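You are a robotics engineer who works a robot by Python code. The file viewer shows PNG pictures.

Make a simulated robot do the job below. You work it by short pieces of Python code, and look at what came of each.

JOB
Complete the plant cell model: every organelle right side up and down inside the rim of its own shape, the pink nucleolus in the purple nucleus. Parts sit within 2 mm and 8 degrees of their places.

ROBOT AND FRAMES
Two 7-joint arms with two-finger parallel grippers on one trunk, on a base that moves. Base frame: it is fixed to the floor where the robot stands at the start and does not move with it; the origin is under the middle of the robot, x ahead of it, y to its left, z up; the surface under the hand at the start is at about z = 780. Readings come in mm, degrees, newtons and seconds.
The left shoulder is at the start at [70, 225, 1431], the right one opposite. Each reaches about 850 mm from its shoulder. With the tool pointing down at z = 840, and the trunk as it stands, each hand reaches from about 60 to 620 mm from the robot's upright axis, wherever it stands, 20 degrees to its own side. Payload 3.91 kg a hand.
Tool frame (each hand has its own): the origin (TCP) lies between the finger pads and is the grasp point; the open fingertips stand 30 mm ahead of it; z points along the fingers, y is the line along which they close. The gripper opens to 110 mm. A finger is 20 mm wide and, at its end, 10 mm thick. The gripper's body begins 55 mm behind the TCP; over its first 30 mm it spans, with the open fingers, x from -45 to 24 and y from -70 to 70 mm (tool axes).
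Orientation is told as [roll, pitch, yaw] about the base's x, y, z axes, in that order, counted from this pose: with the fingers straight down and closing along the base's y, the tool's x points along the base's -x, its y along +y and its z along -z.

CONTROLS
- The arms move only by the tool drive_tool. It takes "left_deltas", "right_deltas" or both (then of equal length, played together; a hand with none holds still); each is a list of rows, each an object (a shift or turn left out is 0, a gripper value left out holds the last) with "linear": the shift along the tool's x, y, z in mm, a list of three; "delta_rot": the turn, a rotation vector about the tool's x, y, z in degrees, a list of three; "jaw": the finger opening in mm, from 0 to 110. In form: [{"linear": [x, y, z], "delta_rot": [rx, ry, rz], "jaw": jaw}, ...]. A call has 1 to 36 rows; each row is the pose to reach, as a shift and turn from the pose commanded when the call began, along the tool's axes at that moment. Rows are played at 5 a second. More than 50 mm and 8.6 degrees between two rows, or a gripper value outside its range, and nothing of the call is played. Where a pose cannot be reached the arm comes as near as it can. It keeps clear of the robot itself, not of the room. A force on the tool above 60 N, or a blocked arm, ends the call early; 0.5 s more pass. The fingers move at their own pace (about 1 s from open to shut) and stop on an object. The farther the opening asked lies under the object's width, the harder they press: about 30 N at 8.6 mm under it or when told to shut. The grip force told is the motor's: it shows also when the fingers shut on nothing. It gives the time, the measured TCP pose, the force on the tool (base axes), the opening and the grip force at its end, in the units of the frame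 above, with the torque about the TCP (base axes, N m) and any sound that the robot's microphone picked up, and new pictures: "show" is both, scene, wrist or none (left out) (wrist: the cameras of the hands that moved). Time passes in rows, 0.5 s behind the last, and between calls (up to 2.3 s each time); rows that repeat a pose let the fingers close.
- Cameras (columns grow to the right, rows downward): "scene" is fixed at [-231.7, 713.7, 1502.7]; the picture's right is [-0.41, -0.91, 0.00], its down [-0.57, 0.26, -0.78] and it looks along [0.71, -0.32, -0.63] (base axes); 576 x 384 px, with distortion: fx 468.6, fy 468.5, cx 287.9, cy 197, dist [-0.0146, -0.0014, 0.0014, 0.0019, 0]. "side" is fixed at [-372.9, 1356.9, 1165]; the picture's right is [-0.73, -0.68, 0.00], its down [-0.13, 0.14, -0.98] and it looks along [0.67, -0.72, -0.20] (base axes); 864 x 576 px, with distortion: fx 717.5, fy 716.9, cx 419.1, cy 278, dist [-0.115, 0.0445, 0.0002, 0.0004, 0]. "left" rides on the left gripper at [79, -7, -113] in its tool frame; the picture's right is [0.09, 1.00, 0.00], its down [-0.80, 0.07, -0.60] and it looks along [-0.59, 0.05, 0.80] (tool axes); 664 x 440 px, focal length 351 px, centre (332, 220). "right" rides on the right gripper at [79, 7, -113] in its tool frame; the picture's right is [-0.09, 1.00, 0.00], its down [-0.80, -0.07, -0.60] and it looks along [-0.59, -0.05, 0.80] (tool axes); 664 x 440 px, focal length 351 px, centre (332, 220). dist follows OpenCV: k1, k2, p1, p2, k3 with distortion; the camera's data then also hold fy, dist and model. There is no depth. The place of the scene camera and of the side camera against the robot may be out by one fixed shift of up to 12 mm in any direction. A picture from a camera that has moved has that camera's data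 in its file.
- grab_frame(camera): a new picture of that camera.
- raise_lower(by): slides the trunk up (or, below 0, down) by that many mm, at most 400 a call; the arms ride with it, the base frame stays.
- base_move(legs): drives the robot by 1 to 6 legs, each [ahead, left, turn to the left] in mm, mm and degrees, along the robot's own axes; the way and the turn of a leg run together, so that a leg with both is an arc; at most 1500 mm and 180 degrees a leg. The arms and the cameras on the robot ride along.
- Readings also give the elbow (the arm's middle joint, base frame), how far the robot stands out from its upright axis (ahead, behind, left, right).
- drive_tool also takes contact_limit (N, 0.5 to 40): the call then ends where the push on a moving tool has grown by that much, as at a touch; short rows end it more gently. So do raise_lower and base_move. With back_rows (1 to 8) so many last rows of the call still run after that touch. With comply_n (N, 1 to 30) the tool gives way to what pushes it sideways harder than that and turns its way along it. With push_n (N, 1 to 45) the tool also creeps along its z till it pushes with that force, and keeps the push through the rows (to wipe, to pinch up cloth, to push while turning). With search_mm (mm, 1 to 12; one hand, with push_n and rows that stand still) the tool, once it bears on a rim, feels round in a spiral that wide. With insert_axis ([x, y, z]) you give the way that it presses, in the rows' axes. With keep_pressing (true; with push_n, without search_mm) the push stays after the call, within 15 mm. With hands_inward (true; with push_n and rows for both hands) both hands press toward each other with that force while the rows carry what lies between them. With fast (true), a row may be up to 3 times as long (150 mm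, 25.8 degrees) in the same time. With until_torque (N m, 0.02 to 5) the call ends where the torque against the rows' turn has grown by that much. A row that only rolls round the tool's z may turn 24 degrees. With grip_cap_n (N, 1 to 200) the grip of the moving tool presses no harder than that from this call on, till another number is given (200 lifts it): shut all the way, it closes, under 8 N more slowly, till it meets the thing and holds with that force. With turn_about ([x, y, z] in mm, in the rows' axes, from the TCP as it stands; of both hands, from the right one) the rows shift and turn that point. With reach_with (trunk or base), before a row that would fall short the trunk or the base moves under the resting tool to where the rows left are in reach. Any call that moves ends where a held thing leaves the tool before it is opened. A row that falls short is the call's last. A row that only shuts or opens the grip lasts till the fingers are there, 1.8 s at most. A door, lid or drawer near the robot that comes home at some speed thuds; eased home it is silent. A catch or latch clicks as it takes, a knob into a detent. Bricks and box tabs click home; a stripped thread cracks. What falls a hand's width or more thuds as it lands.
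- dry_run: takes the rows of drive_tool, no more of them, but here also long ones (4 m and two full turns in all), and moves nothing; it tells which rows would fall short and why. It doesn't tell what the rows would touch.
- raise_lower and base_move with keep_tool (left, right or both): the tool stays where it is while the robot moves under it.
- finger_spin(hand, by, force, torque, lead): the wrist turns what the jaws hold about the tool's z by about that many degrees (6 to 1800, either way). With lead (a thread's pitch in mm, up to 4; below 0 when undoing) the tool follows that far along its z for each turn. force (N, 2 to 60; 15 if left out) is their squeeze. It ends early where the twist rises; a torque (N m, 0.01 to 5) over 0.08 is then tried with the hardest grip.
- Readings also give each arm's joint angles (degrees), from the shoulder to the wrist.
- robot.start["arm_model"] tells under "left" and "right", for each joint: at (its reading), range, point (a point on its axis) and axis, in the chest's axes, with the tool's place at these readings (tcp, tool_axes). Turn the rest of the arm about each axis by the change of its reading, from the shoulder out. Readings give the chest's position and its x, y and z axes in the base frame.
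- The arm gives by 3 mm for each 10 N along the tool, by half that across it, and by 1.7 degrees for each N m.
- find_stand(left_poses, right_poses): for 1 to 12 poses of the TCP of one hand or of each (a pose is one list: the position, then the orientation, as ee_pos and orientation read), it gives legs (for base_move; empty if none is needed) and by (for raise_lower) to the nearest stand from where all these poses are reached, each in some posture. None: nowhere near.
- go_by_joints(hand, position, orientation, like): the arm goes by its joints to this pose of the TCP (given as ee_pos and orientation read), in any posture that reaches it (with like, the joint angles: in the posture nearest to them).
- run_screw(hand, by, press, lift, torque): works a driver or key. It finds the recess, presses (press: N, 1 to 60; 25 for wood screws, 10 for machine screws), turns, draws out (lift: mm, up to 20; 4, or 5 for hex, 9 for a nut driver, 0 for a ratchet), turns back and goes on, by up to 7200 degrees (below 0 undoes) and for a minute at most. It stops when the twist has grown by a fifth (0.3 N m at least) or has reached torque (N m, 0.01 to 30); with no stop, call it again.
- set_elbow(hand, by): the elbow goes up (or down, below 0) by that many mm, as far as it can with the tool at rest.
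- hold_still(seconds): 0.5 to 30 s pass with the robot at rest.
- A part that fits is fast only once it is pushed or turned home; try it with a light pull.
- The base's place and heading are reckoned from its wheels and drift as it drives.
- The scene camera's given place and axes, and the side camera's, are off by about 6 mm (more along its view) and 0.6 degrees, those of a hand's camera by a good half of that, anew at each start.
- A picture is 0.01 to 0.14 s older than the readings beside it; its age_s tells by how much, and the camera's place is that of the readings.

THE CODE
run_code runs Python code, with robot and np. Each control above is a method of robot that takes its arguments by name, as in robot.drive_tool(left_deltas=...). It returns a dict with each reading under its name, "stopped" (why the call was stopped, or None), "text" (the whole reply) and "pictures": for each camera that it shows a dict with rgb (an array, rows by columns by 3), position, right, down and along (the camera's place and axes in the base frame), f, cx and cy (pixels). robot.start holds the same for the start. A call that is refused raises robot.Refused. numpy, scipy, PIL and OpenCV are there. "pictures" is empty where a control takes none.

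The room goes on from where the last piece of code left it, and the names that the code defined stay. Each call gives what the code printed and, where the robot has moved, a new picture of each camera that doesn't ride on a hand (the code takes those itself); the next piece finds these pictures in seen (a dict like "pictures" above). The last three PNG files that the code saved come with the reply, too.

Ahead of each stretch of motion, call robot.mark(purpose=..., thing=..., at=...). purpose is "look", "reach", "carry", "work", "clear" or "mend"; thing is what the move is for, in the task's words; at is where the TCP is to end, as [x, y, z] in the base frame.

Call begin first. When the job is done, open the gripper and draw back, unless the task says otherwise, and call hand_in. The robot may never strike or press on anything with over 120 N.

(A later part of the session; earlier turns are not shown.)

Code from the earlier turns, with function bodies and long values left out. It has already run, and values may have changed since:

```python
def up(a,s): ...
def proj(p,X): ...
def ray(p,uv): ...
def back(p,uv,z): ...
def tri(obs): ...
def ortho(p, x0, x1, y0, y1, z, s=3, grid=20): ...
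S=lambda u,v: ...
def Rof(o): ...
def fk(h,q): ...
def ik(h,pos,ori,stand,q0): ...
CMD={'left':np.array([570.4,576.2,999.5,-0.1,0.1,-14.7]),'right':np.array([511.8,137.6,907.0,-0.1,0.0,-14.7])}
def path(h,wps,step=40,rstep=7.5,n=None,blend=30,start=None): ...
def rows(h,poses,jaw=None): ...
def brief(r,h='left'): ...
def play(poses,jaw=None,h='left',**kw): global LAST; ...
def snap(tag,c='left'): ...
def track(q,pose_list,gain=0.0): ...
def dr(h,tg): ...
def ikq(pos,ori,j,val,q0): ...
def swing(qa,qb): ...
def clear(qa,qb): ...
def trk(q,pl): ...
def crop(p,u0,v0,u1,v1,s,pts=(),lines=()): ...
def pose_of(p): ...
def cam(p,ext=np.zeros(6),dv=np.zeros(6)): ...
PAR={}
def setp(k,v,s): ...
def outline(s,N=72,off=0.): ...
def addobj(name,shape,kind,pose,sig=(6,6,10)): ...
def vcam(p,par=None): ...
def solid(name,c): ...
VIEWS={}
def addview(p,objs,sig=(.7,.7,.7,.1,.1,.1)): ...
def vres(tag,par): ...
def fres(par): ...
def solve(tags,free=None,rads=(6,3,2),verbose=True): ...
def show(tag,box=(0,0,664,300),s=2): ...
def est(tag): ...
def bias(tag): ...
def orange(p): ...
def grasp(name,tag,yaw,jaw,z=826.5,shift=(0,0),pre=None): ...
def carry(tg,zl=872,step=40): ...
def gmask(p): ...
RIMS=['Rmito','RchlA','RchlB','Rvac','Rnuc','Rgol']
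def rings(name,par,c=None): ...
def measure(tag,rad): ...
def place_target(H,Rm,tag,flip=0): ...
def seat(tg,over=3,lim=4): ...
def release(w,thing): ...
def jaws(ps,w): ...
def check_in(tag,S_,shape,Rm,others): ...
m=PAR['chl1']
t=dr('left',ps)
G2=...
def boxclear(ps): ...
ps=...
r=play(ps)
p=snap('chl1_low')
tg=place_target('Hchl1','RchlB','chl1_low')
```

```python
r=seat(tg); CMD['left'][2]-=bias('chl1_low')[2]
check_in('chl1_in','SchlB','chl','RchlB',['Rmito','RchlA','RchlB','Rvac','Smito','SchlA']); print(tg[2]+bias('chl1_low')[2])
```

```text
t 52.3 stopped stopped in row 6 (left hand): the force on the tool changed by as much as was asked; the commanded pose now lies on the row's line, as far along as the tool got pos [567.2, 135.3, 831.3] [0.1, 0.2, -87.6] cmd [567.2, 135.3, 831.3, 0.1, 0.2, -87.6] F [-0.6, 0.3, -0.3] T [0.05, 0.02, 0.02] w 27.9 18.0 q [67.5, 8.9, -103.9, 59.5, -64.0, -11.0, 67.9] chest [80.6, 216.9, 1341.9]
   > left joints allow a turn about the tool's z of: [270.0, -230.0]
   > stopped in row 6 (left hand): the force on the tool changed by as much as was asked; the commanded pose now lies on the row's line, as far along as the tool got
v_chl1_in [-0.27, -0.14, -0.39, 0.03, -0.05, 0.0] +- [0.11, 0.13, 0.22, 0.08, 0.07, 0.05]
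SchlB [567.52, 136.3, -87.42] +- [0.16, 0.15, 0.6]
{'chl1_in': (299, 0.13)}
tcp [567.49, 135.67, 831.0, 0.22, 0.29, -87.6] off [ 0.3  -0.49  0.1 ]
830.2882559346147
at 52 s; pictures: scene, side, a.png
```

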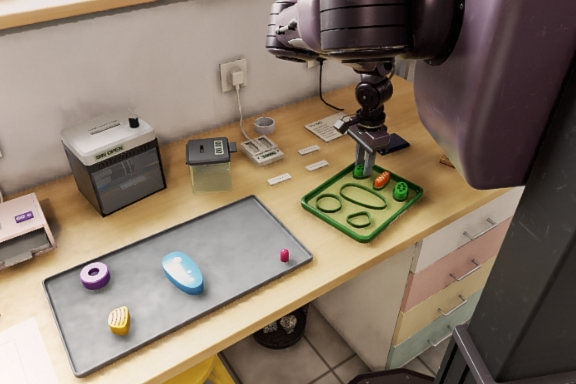

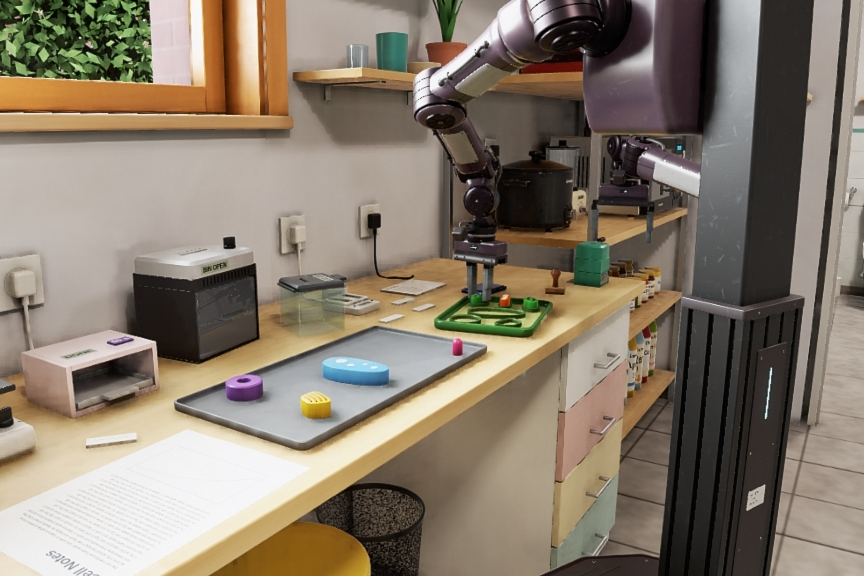

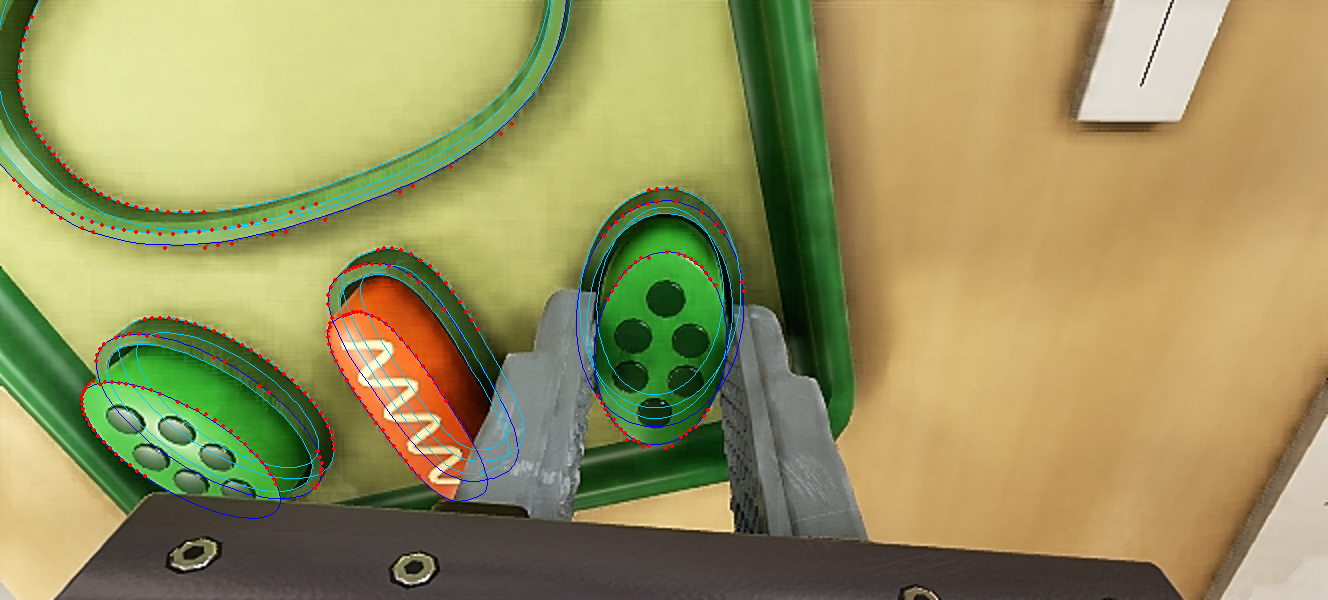

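```python
m=PAR['vac']; th=np.radians(m[2]); g=m[:2]+11*np.array([np.cos(th),np.sin(th)])
ps=carry([g[0]+2.3,g[1]-.6,849,0,0,m[2]-180]); t=dr('left',ps); print(len(ps),t,boxclear(ps)); assert t.startswith('every') and boxclear(ps)>35
release(34,"second green chloroplast")
robot.mark(purpose="reach",thing="blue vacuole",at=[g[0],g[1],827])
r=play(ps,jaw=jaws(ps,70))
p=snap('vac_pre'); addview(p,['vac','nuc','gol'])
solve(['vac_pre'],free=['v_vac_pre'],rads=(5,3,2)); show('vac_pre').save('a.png')
```

```text
17 every row is in reach 82.013267816218
t 53.0 stopped None pos [567.7, 135.2, 830.2] [0.0, -0.2, -87.6] cmd [569.3, 135.6, 830.1, 0.0, 0.0, -87.7] F [0.8, 0.2, -0.1] T [0.01, -0.03, 0.01] w 34.0 0.1 q [67.5, 9.3, -103.7, 59.7, -63.7, -10.7, 67.6] chest [80.7, 216.7, 1342.0]
   > left_mean force: [-0.17, 0.13, -0.23]
   > right_mean force: [-0.09, -0.25, 0.15]
   > left joints allow a turn about the tool's z of: [270.0, -230.0]
t 57.5 stopped None pos [425.4, 643.6, 849.5] [0.1, -0.1, -162.5] cmd [428.5, 643.0, 849.0, 0.0, 0.0, -162.6] F [-0.4, 0.3, 0.3] T [0.03, -0.02, 0.04] w 69.8 0.1 q [71.6, 96.8, -122.5, 103.1, -39.6, -7.9, -56.0] chest [79.9, 220.9, 1340.1]
   > left joints allow a turn about the tool's z of: [110.0, -230.0]
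v_vac_pre [0.48, 0.04, -0.02, 0.03, 0.04, -0.06] +- [0.1, 0.1, 0.18, 0.07, 0.09, 0.04]
{'vac_pre': (207, 0.2)}
at 58 s; pictures: scene, side, a.png
```

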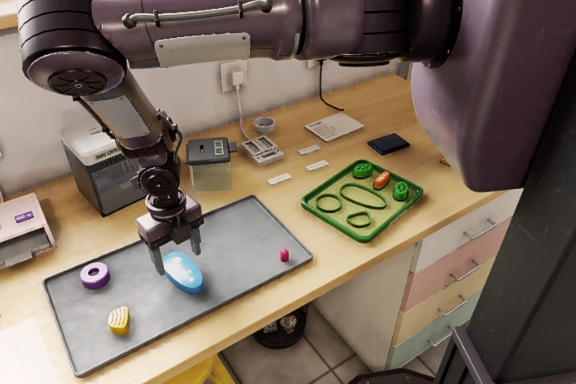

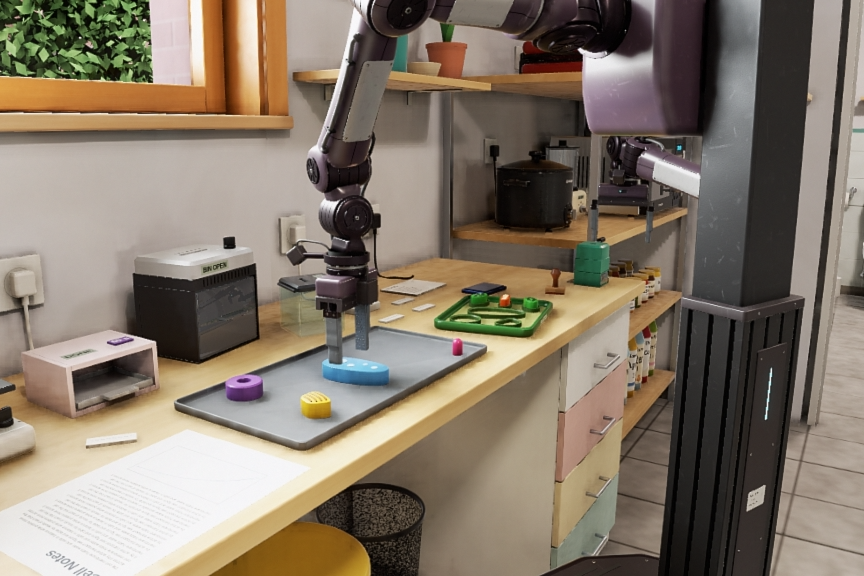

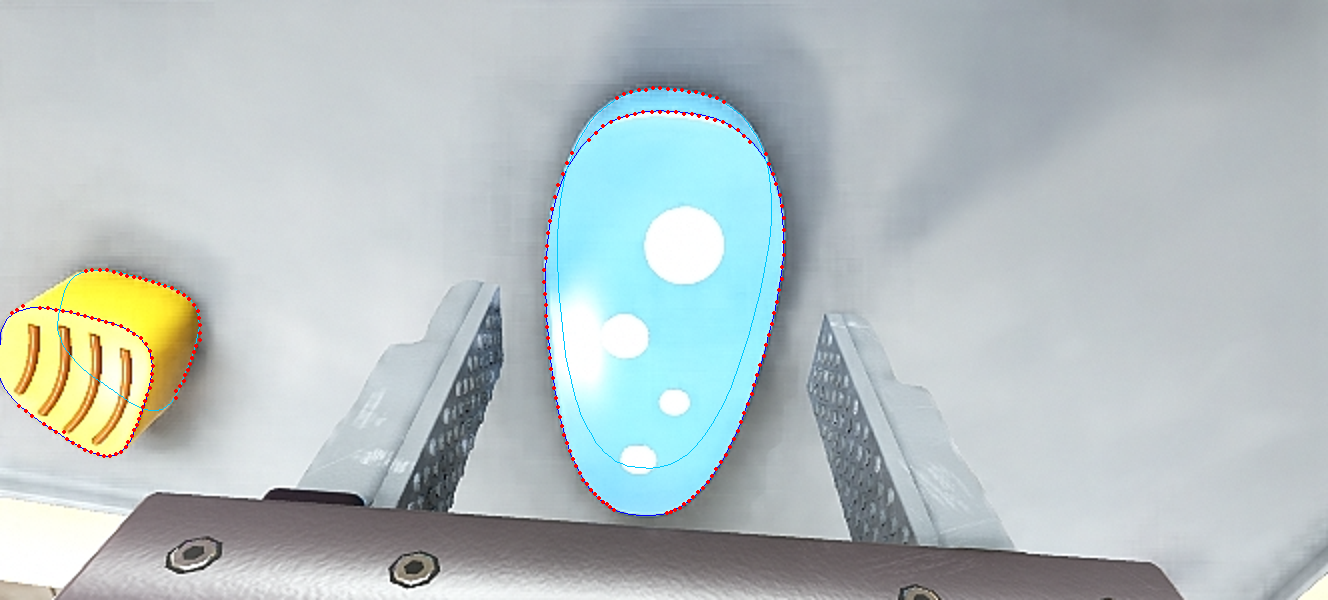

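```python
solve(list(VIEWS),rads=(2,),verbose=['ext','z','vac','gol','s_gol'])
r=grasp('vac','vac_pre',PAR['vac'][2]-180,46.5,z=826.6,shift=(-11,0))
p=snap('vac_grip'); addobj('Hvac','vac','held',[11,0,180,-19.2],(2,2,3,1.)); addview(p,['Hvac','gol'])
solve(['vac_grip'],free=['Hvac','v_vac_grip'],rads=(3,2,2)); show('vac_grip').save('b.png')
assert 51<r['left_width']<57 and r['left_gripper_force']>8
tg=place_target('Hvac','Rvac','mito_low')
ps=carry(tg+[0,0,15,0,0,0]); t=dr('left',ps); print(len(ps),t,boxclear(ps),tg); assert t.startswith('every') and boxclear(ps)>35
robot.mark(purpose="carry",thing="blue vacuole",at=tg[:3].round(1).tolist())
r=play(ps)
p=snap('vac_low'); addview(p,['Hvac','Smito','SchlA','SchlB']+RIMS)
solve(['vac_low'],free=['v_vac_low'],rads=(4,2.5,2),verbose=False)
solve(['vac_low'],free=['Hvac'],rads=(2.5,2))
solve(list(VIEWS),rads=(2,1.5),verbose=['ext','z','Hvac','Rvac','v_vac_low','SchlB'])
tg=place_target('Hvac','Rvac','vac_low'); print((tg-CMD['left']).round(2).tolist())
show('vac_low').save('a.png')
```

```text
ext [-2.53, 1.32, 1.59, 0.19, -0.21, -0.2] +- [0.31, 0.17, 0.56, 0.04, 0.05, 0.06]
z [785.06, 22.3, 788.28, 8.64] +- [0.61, 0.07, 0.62, 0.06]
vac [415.6, 640.32, 17.41] +- [0.28, 0.28, 0.12]
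s_gol [16.73, 21.66, 3.37, 0.24] +- [0.12, 0.1, 0.1, 0.01]
gol [350.14, 775.65, -103.53] +- [0.4, 0.41, 0.49]
{'chl2_in': (332, 0.11), 'chl1_pre': (141, 0.2), 'chl1_grip': (125, 0.15), 'chl1_low': (367, 0.15), 'chl1_in': (299, 0.13), 'vac_pre': (209, 0.2)}
t 59.9 stopped None pos [426.1, 642.4, 826.6] [-0.2, 0.2, -162.6] cmd [428.8, 643.2, 825.9, 0.0, 0.0, -162.6] F [0.2, 0.3, 0.5] T [0.03, -0.05, 0.02] w 54.1 27.0 q [69.1, 92.2, -124.8, 99.8, -34.6, -7.5, -54.4] chest [80.0, 220.9, 1340.1]
   > left joints allow a turn about the tool's z of: [110.0, -220.0]
Hvac [11.3, -0.14, 179.82, -18.9] +- [0.1, 0.09, 0.22, 0.36]
v_vac_grip [0.22, 0.23, -0.33, 0.01, -0.02, -0.03] +- [0.4, 0.29, 0.42, 0.09, 0.09, 0.09]
{'vac_grip': (141, 0.24)}
15 every row is in reach 89.00640741140637 [ 496.90060383  188.62181381  829.52546596    0.            0.
 -149.34340719]
t 64.0 stopped None pos [495.7, 188.8, 845.7] [0.0, 0.2, -149.5] cmd [496.9, 188.6, 844.5, 0.0, 0.0, -149.3] F [-0.5, 0.1, 0.0] T [0.01, 0.01, 0.01] w 54.1 26.6 q [68.0, 23.1, -105.6, 87.0, -64.4, -19.2, 17.6] chest [79.3, 218.6, 1341.6]
   > left joints allow a turn about the tool's z of: [210.0, -170.0]
Hvac [11.3, -0.12, 179.97, -18.99] +- [0.11, 0.09, 0.23, 0.36]
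{'vac_low': (397, 0.19)}
ext [-2.44, 1.35, 1.66, 0.2, -0.21, -0.2] +- [0.27, 0.16, 0.5, 0.04, 0.05, 0.05]
z [784.99, 22.32, 788.22, 8.64] +- [0.55, 0.07, 0.55, 0.06]
v_vac_low [0.44, 0.04, -0.12, 0.01, -0.05, -0.01] +- [0.36, 0.26, 0.26, 0.07, 0.08, 0.05]
Rvac [485.12, 183.32, 30.42] +- [0.25, 0.28, 0.09]
SchlB [567.58, 136.62, -87.62] +- [0.28, 0.32, 0.39]
Hvac [11.18, -0.14, 179.84, -18.92] +- [0.25, 0.11, 0.18, 0.53]
{'chl1_grip': (122, 0.15), 'chl1_low': (373, 0.14), 'chl1_in': (294, 0.14), 'vac_pre': (210, 0.2), 'vac_grip': (143, 0.22), 'vac_low': (399, 0.15)}
[-0.38, 0.15, -16.41, 0.0, 0.0, 0.05]
at 64 s; pictures: scene, side, b.png, a.png
```

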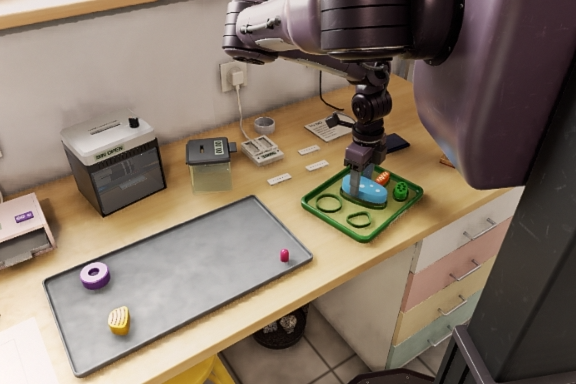

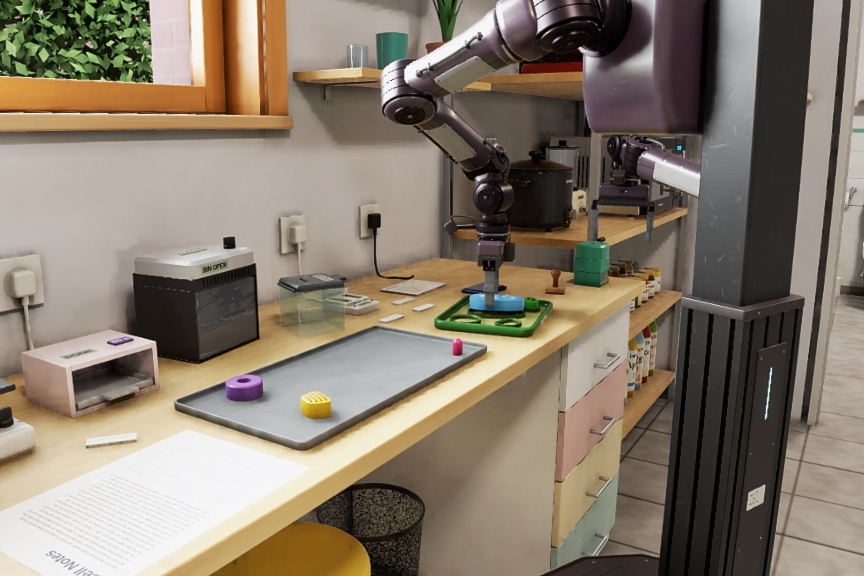

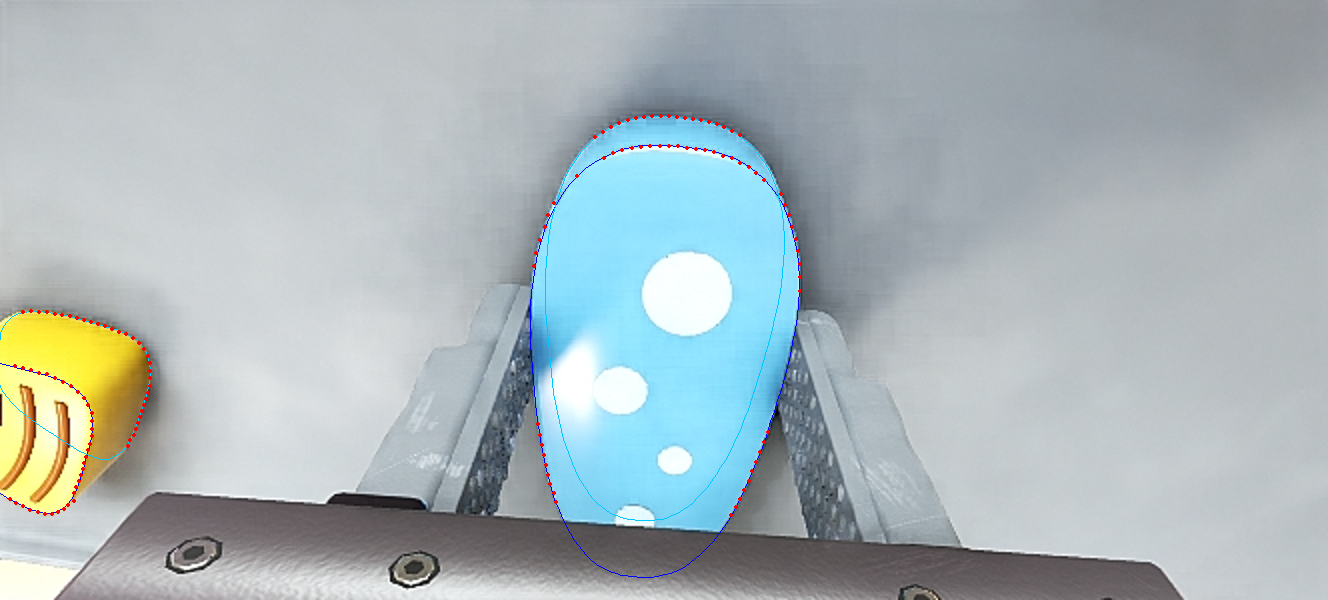

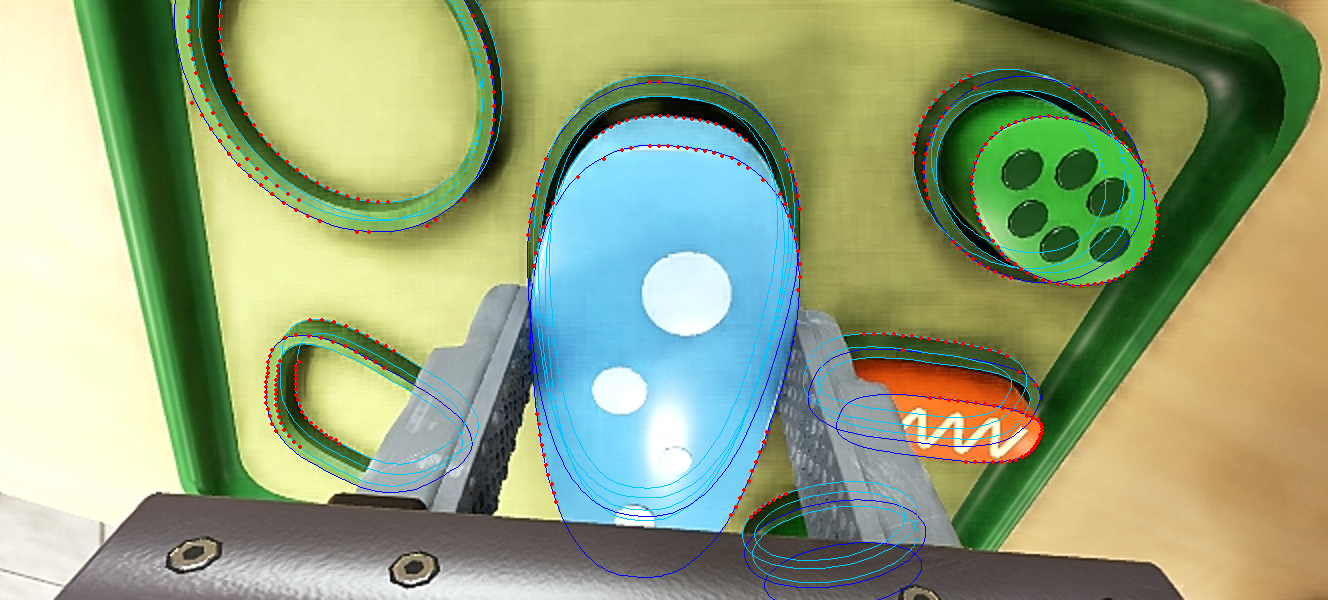

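```python
r=seat(tg); CMD['left'][2]-=bias('vac_low')[2]
check_in('vac_in','Svac','vac','Rvac',RIMS+['Smito','SchlB']); print(tg[2]+bias('vac_low')[2])
```

```text
t 65.9 stopped stopped in row 7 (left hand): the force on the tool changed by as much as was asked; the commanded pose now lies on the row's line, as far along as the tool got pos [494.0, 189.0, 831.2] [0.0, 0.2, -149.5] cmd [494.0, 189.0, 831.2, 0.0, 0.2, -149.5] F [0.8, 0.1, -0.5] T [-0.03, -0.01, -0.02] w 54.1 26.6 q [66.5, 22.3, -106.3, 84.6, -62.5, -19.6, 15.9] chest [79.3, 218.6, 1341.6]
   > left joints allow a turn about the tool's z of: [210.0, -180.0]
   > stopped in row 7 (left hand): the force on the tool changed by as much as was asked; the commanded pose now lies on the row's line, as far along as the tool got
v_vac_in [-0.37, -0.38, -0.52, 0.02, 0.01, -0.01] +- [0.06, 0.07, 0.06, 0.06, 0.06, 0.03]
Svac [484.49, 183.32, 30.28] +- [0.1, 0.11, 0.25]
{'vac_in': (387, 0.14)}
tcp [494.39, 189.01, 830.01, -0.02, 0.23, -149.51] off [-0.63 -0.   -0.14]
829.4536725219094
at 66 s; pictures: scene, side, a.png
```

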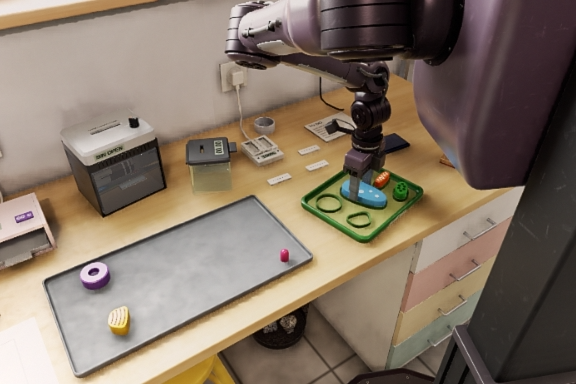

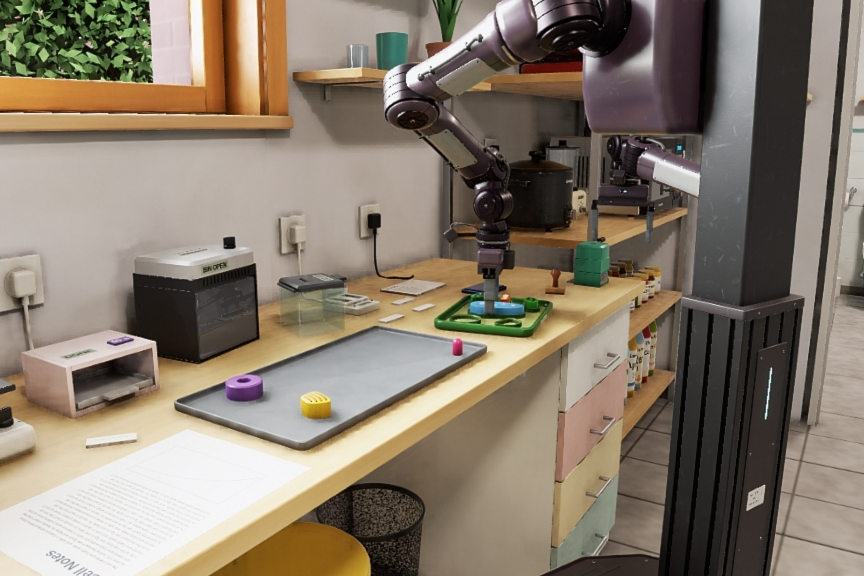

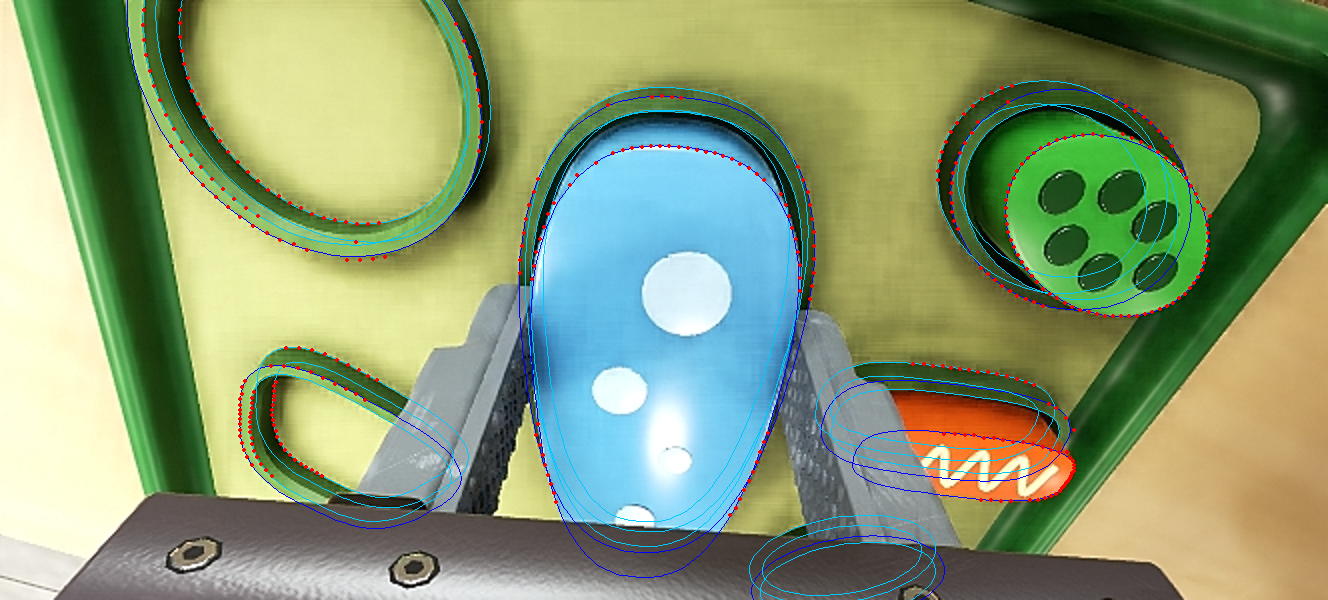

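```python
m=PAR['gol']
ps=carry([m[0]+2.5,m[1]-.3,848,0,0,m[2]-90]); t=dr('left',ps); print(len(ps),t,boxclear(ps)); assert t.startswith('every') and boxclear(ps)>35
t=dr('left',list(ps)+[[352,775,826,0,0,-193.5],[352,775,872,0,0,-193.5],[417,235,872,0,0,-93],[417,235,828,0,0,-93],[417,235,872,0,0,-93],[481,802,872,0,0,-70],[481,802,826,0,0,-70],[481,802,872,0,0,-70],[498,271,872,0,0,-70],[498,271,828,0,0,-70]]); print(t); assert t.startswith('every')
release(61,"blue vacuole")
robot.mark(purpose="reach",thing="yellow Golgi body",at=[m[0],m[1],827])
r=play(ps,jaw=jaws(ps,50))
p=snap('gol_pre'); addview(p,['gol'])
solve(['gol_pre'],free=['v_gol_pre'],rads=(3,2,2)); show('gol_pre').save('a.png')
```

```text
19 every row is in reach 105.12805667786007
every row is in reach
t 66.6 stopped None pos [493.6, 188.5, 831.3] [-0.1, 0.1, -149.5] cmd [496.5, 188.8, 829.9, 0.0, 0.0, -149.3] F [0.5, 0.0, 0.3] T [0.03, 0.01, 0.0] w 61.2 0.1 q [66.4, 22.2, -106.3, 84.6, -62.5, -19.5, 16.0] chest [79.2, 218.5, 1341.6]
   > left_mean force: [0.39, 0.1, 0.27]
   > right_mean force: [-0.11, -0.12, 0.11]
   > left joints allow a turn about the tool's z of: [210.0, -180.0]
t 71.5 stopped None pos [351.2, 775.5, 847.5] [-0.3, -0.1, 166.7] cmd [352.6, 775.3, 848.0, 0.0, 0.0, -193.4] F [0.3, 0.3, 0.0] T [-0.01, -0.02, -0.03] w 49.9 0.0 q [64.1, 105.4, -126.6, 90.3, -28.3, 6.2, -102.6] chest [80.0, 221.4, 1343.3]
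   > left joints allow a turn about the tool's z of: [70.0, -310.0]
v_gol_pre [-0.26, 0.31, 0.06, 0.01, 0.02, 0.0] +- [0.18, 0.12, 0.37, 0.1, 0.1, 0.1]
{'gol_pre': (89, 0.17)}
at 72 s; pictures: scene, side, a.png
```

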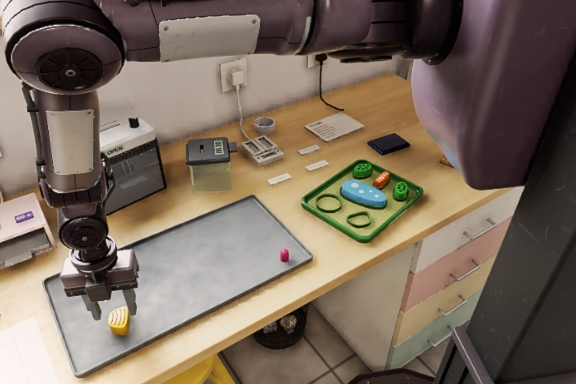

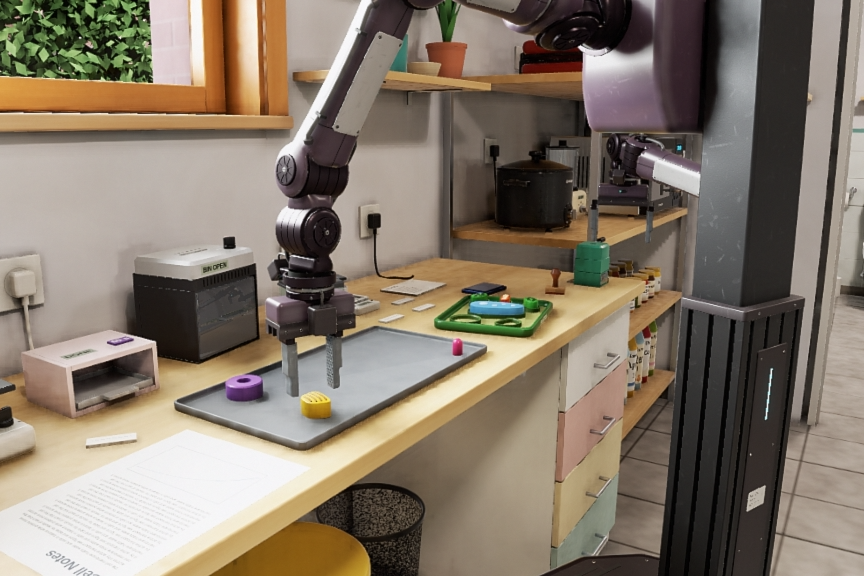

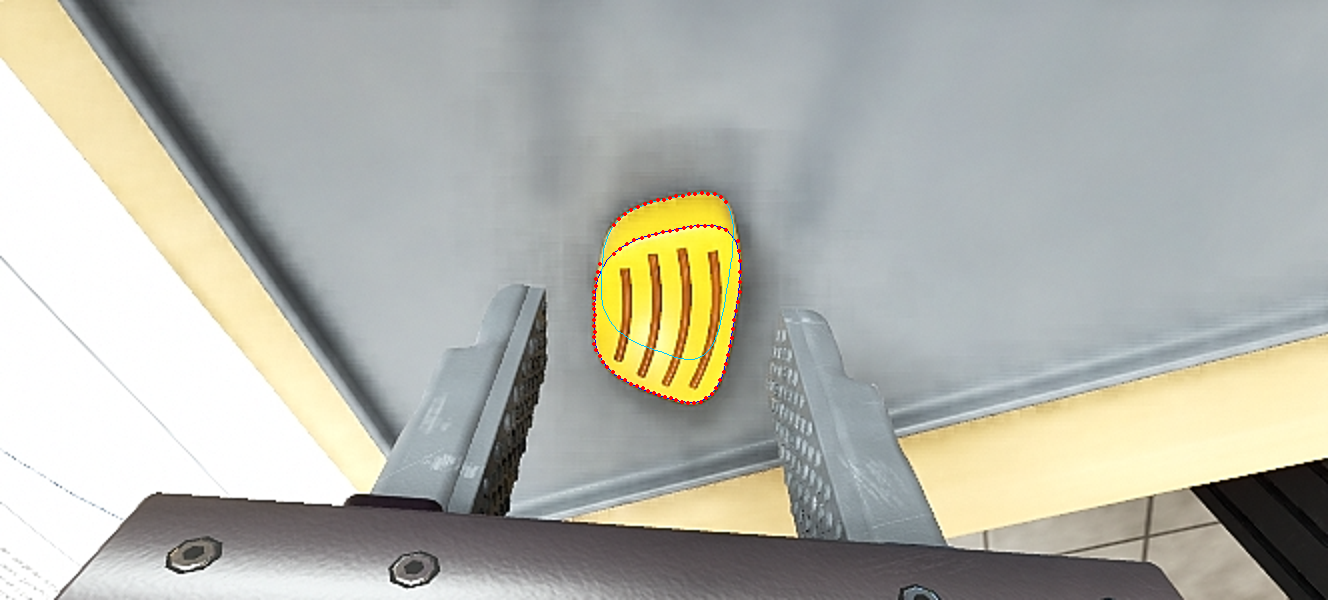

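```python
solve(list(VIEWS),rads=(2,),verbose=['gol','s_gol','Rgol'])
r=grasp('gol','gol_pre',PAR['gol'][2]-90,27,z=826.8)
p=snap('gol_grip'); addobj('Hgol','gol','held',[0,0,90,-19.4],(2,2,3,1.)); addview(p,['Hgol'])
solve(['gol_grip'],free=['Hgol'],rads=(3,2,2))
assert 31<r['left_width']<36 and r['left_gripper_force']>8
tg=place_target('Hgol','Rgol','mito_low')
ps=carry(tg+[0,0,14,0,0,0],zl=877); t=dr('left',ps); print(len(ps),t,boxclear(ps),tg); assert t.startswith('every') and boxclear(ps)>35
robot.mark(purpose="carry",thing="yellow Golgi body",at=tg[:3].round(1).tolist())
r=play(ps)
p=snap('gol_low'); addview(p,['Hgol','Svac','Rgol','Rnuc','Rvac'])
solve(['gol_low'],free=['v_gol_low'],rads=(4,2.5,2),verbose=False)
solve(['gol_low'],free=['Hgol'],rads=(2.5,2))
solve(list(VIEWS),rads=(2,1.5),verbose=['ext','z','Hgol','Rgol','v_gol_low','Svac'])
tg=place_target('Hgol','Rgol','gol_low'); print((tg-CMD['left']).round(2).tolist())
show('gol_low').save('a.png')
```

```text
Rgol [415.17, 234.74, -2.67] +- [0.24, 0.27, 0.52]
s_gol [16.75, 21.66, 3.35, 0.24] +- [0.08, 0.07, 0.06, 0.01]
gol [350.12, 775.58, -103.48] +- [0.33, 0.33, 0.31]
{'chl1_in': (298, 0.15), 'vac_pre': (206, 0.2), 'vac_grip': (143, 0.22), 'vac_low': (398, 0.16), 'vac_in': (386, 0.12), 'gol_pre': (89, 0.17)}
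t 74.1 stopped None pos [351.1, 774.9, 826.4] [0.0, -0.2, 166.6] cmd [352.1, 774.7, 826.8, 0.0, 0.0, -193.5] F [-0.1, 0.3, -1.0] T [0.03, -0.04, -0.02] w 32.7 17.9 q [56.2, 100.2, -125.3, 87.8, -21.4, 7.6, -98.1] chest [79.0, 221.4, 1341.8]
   > left joints allow a turn about the tool's z of: [70.0, -280.0]
Hgol [-0.23, -0.02, 89.44, -19.23] +- [0.21, 0.13, 0.69, 0.38]
{'gol_grip': (61, 0.11)}
18 every row is in reach 161.37643062317818 [417.07618295 234.21128836 829.88358478   0.           0.
 -92.05809379]
t 78.8 stopped None pos [416.0, 233.9, 843.2] [-0.1, -0.1, -92.1] cmd [417.1, 234.2, 843.9, 0.0, 0.0, -92.1] F [-0.3, -0.9, -0.6] T [0.01, 0.01, 0.0] w 32.7 17.7 q [61.1, 32.7, -104.1, 103.9, -65.7, -30.5, 80.2] chest [79.0, 218.4, 1342.3]
   > left joints allow a turn about the tool's z of: [270.0, -100.0]
Hgol [-0.28, 0.06, 88.91, -19.28] +- [0.22, 0.13, 0.74, 0.4]
{'gol_low': (320, 0.14)}
ext [-2.48, 1.34, 1.7, 0.2, -0.22, -0.2] +- [0.24, 0.15, 0.45, 0.04, 0.05, 0.05]
z [784.95, 22.33, 788.26, 8.63] +- [0.5, 0.06, 0.5, 0.06]
v_gol_low [-0.23, 0.1, 0.19, 0.02, 0.01, -0.01] +- [0.24, 0.24, 0.32, 0.09, 0.09, 0.06]
Rgol [415.2, 234.73, -2.66] +- [0.23, 0.26, 0.49]
Svac [484.58, 183.38, 30.36] +- [0.24, 0.27, 0.23]
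Hgol [-0.26, 0.0, 89.27, -19.25] +- [0.29, 0.14, 0.55, 0.54]
{'vac_grip': (143, 0.22), 'vac_low': (398, 0.14), 'vac_in': (388, 0.13), 'gol_pre': (88, 0.16), 'gol_grip': (62, 0.11), 'gol_low': (321, 0.12)}
[-0.56, 0.71, -14.05, 0.0, 0.0, 0.22]
at 79 s; pictures: scene, side, a.png
```

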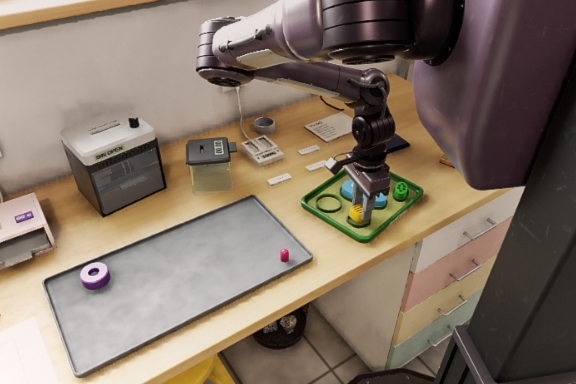

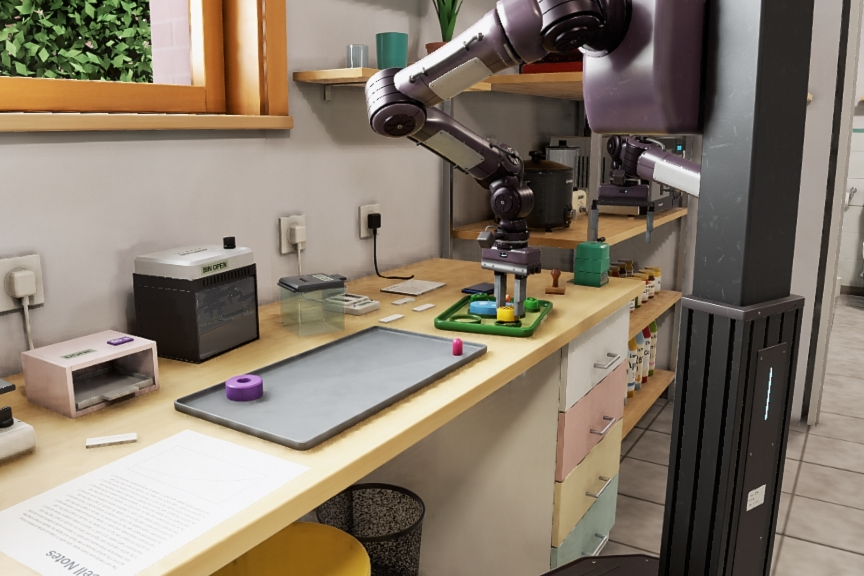

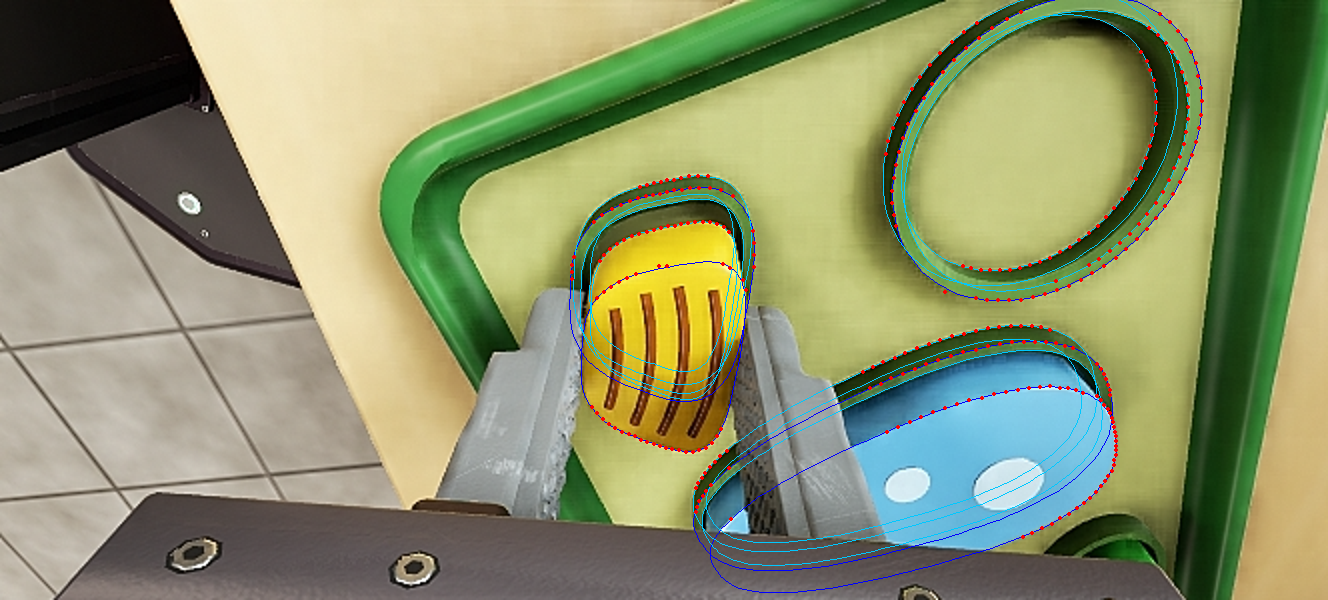

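```python
r=seat(tg); CMD['left'][2]-=bias('gol_low')[2]
check_in('gol_in','Sgol','gol','Rgol',['Svac','Rgol','Rnuc','Rvac']); print(tg[2]+bias('gol_low')[2])
ortho(vcam(VIEWS['chl2_grip'][0]),445,515,765,840,807.3,10,10).save('b.png'); print(PAR['nuc'],PAR['s_nuc'],PAR['Rnuc'])
```

```text
t 80.6 stopped stopped in row 6 (left hand): the force on the tool changed by as much as was asked; the commanded pose now lies on the row's line, as far along as the tool got pos [415.4, 234.5, 830.4] [-0.1, 0.0, -92.1] cmd [415.4, 234.5, 830.4, -0.1, 0.0, -92.1] F [-0.1, 0.2, 0.5] T [0.0, 0.02, -0.03] w 32.7 18.4 q [59.8, 32.2, -104.7, 101.9, -63.6, -31.1, 78.2] chest [79.0, 218.4, 1342.2]
   > left joints allow a turn about the tool's z of: [270.0, -100.0]
   > stopped in row 6 (left hand): the force on the tool changed by as much as was asked; the commanded pose now lies on the row's line, as far along as the tool got
v_gol_in [0.59, -0.09, -0.01, 0.02, -0.0, 0.0] +- [0.1, 0.1, 0.19, 0.08, 0.08, 0.05]
Sgol [414.92, 234.62, -3.67] +- [0.17, 0.15, 0.83]
{'gol_in': (298, 0.12)}
tcp [414.79, 234.57, 830.28, -0.05, 0.04, -92.13] off [-0.29 -0.11 -1.01]
829.8395663376151
[ 4.78984461e+02  8.02059611e+02 -1.01935715e-07] [ 2.66516368e+01  2.66568635e+01  2.00000213e+00 -4.87816989e-05] [ 4.96513983e+02  2.71438571e+02 -5.52522870e-08]
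at 81 s; pictures: scene, side, a.png, b.png
```

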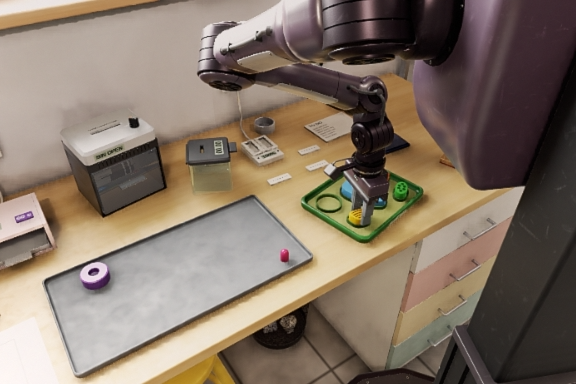

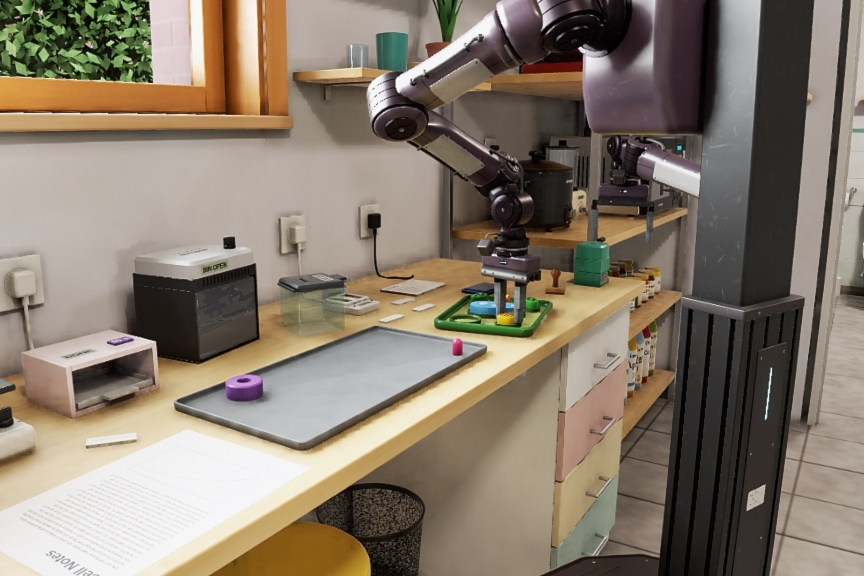

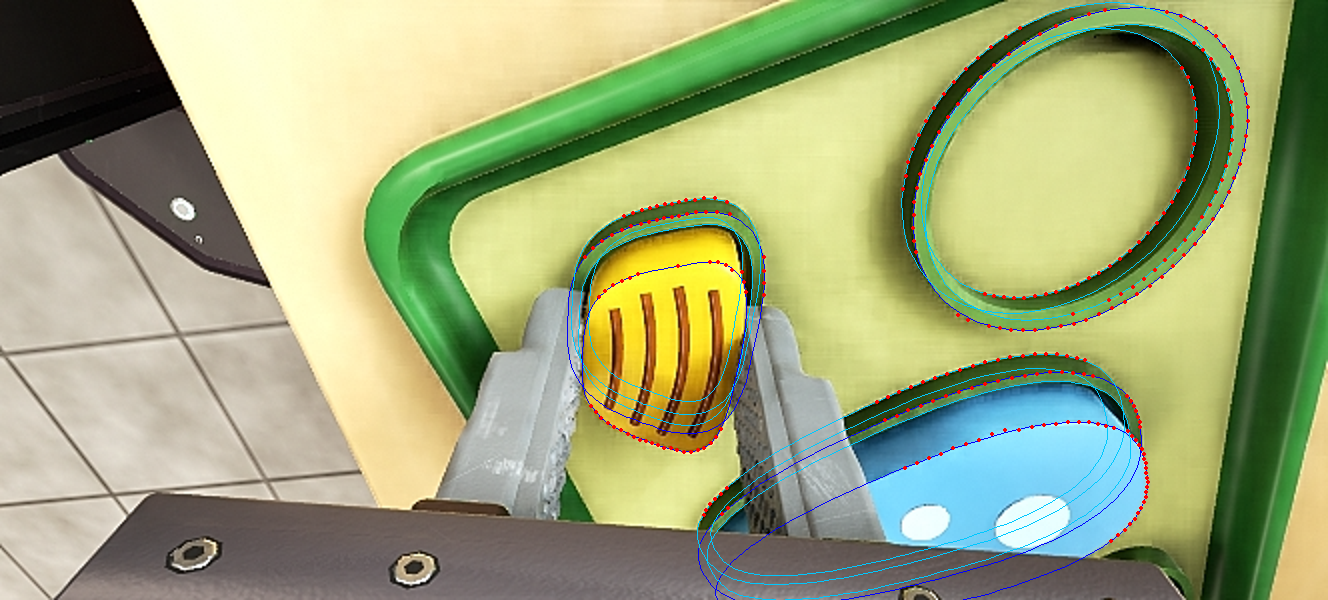

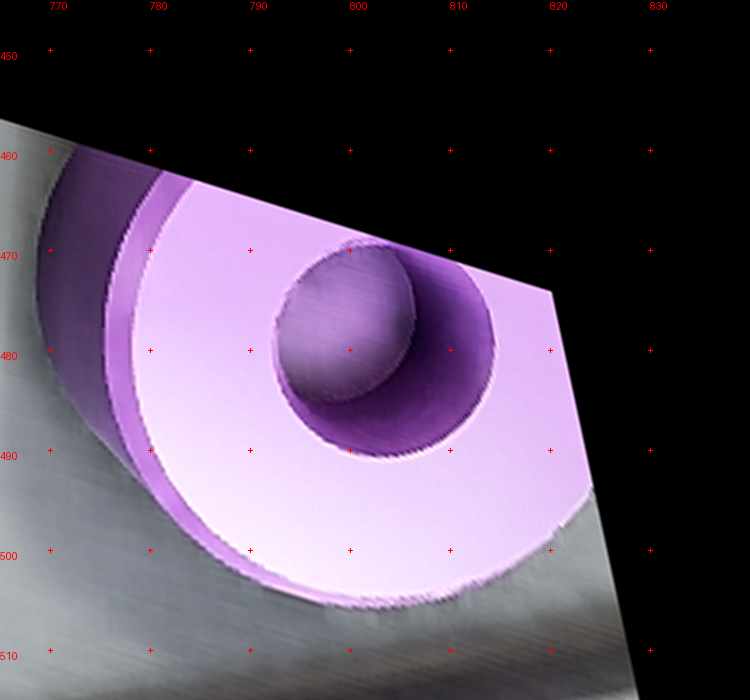

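```python
m=PAR['nuc']
ps=carry([m[0]+2.2,m[1]-.6,850,0,0,-22]); t=dr('left',ps); print(len(ps),t,boxclear(ps)); assert t.startswith('every') and boxclear(ps)>35
t=dr('left',list(ps)+[[481,802,826,0,0,-22],[481,802,872,0,0,-22],[498,271,872,0,0,-22],[498,271,828,0,0,-22],[498,271,872,0,0,-22],[377,437,872,0,0,-22],[377,437,828,0,0,-22],[377,437,880,0,0,-22],[498,271,880,0,0,-22],[498,271,840,0,0,-22]]); print(t); assert t.startswith('every')
release(40,"yellow Golgi body")
robot.mark(purpose="reach",thing="purple nucleus",at=[m[0],m[1],827])
r=play(ps,jaw=jaws(ps,68))
p=snap('nuc_pre'); addview(p,['nuc'])
solve(['nuc_pre'],free=['v_nuc_pre'],rads=(3,2,2)); show('nuc_pre',(200,50,460,250),5).save('a.png')
```

```text
18 every row is in reach 95.25246442036875
every row is in reach
t 81.3 stopped None pos [415.3, 234.5, 829.9] [-0.1, 0.0, -91.6] cmd [416.5, 234.9, 830.4, 0.0, 0.0, -91.8] F [0.3, 0.3, 0.0] T [0.0, -0.02, 0.01] w 40.0 0.1 q [59.6, 32.2, -104.7, 101.8, -63.6, -31.2, 78.6] chest [78.9, 218.4, 1342.3]
   > left_mean force: [-0.01, -0.23, 0.03]
   > right_mean force: [0.08, -0.2, 0.15]
   > left joints allow a turn about the tool's z of: [270.0, -100.0]
t 85.9 stopped None pos [478.2, 800.8, 849.8] [0.0, 0.1, -22.2] cmd [481.2, 801.5, 850.0, 0.0, 0.0, -22.0] F [-0.4, -0.2, 0.2] T [-0.01, -0.02, -0.02] w 67.7 0.0 q [48.3, 88.6, -101.3, 68.5, -38.7, 15.9, 70.2] chest [79.4, 220.7, 1342.7]
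   > left joints allow a turn about the tool's z of: [240.0, -100.0]
v_nuc_pre [0.7, -0.71, 0.01, -0.01, 0.02, -0.0] +- [0.17, 0.13, 0.35, 0.1, 0.1, 0.1]
{'nuc_pre': (78, 0.24)}
at 86 s; pictures: scene, side, a.png
```

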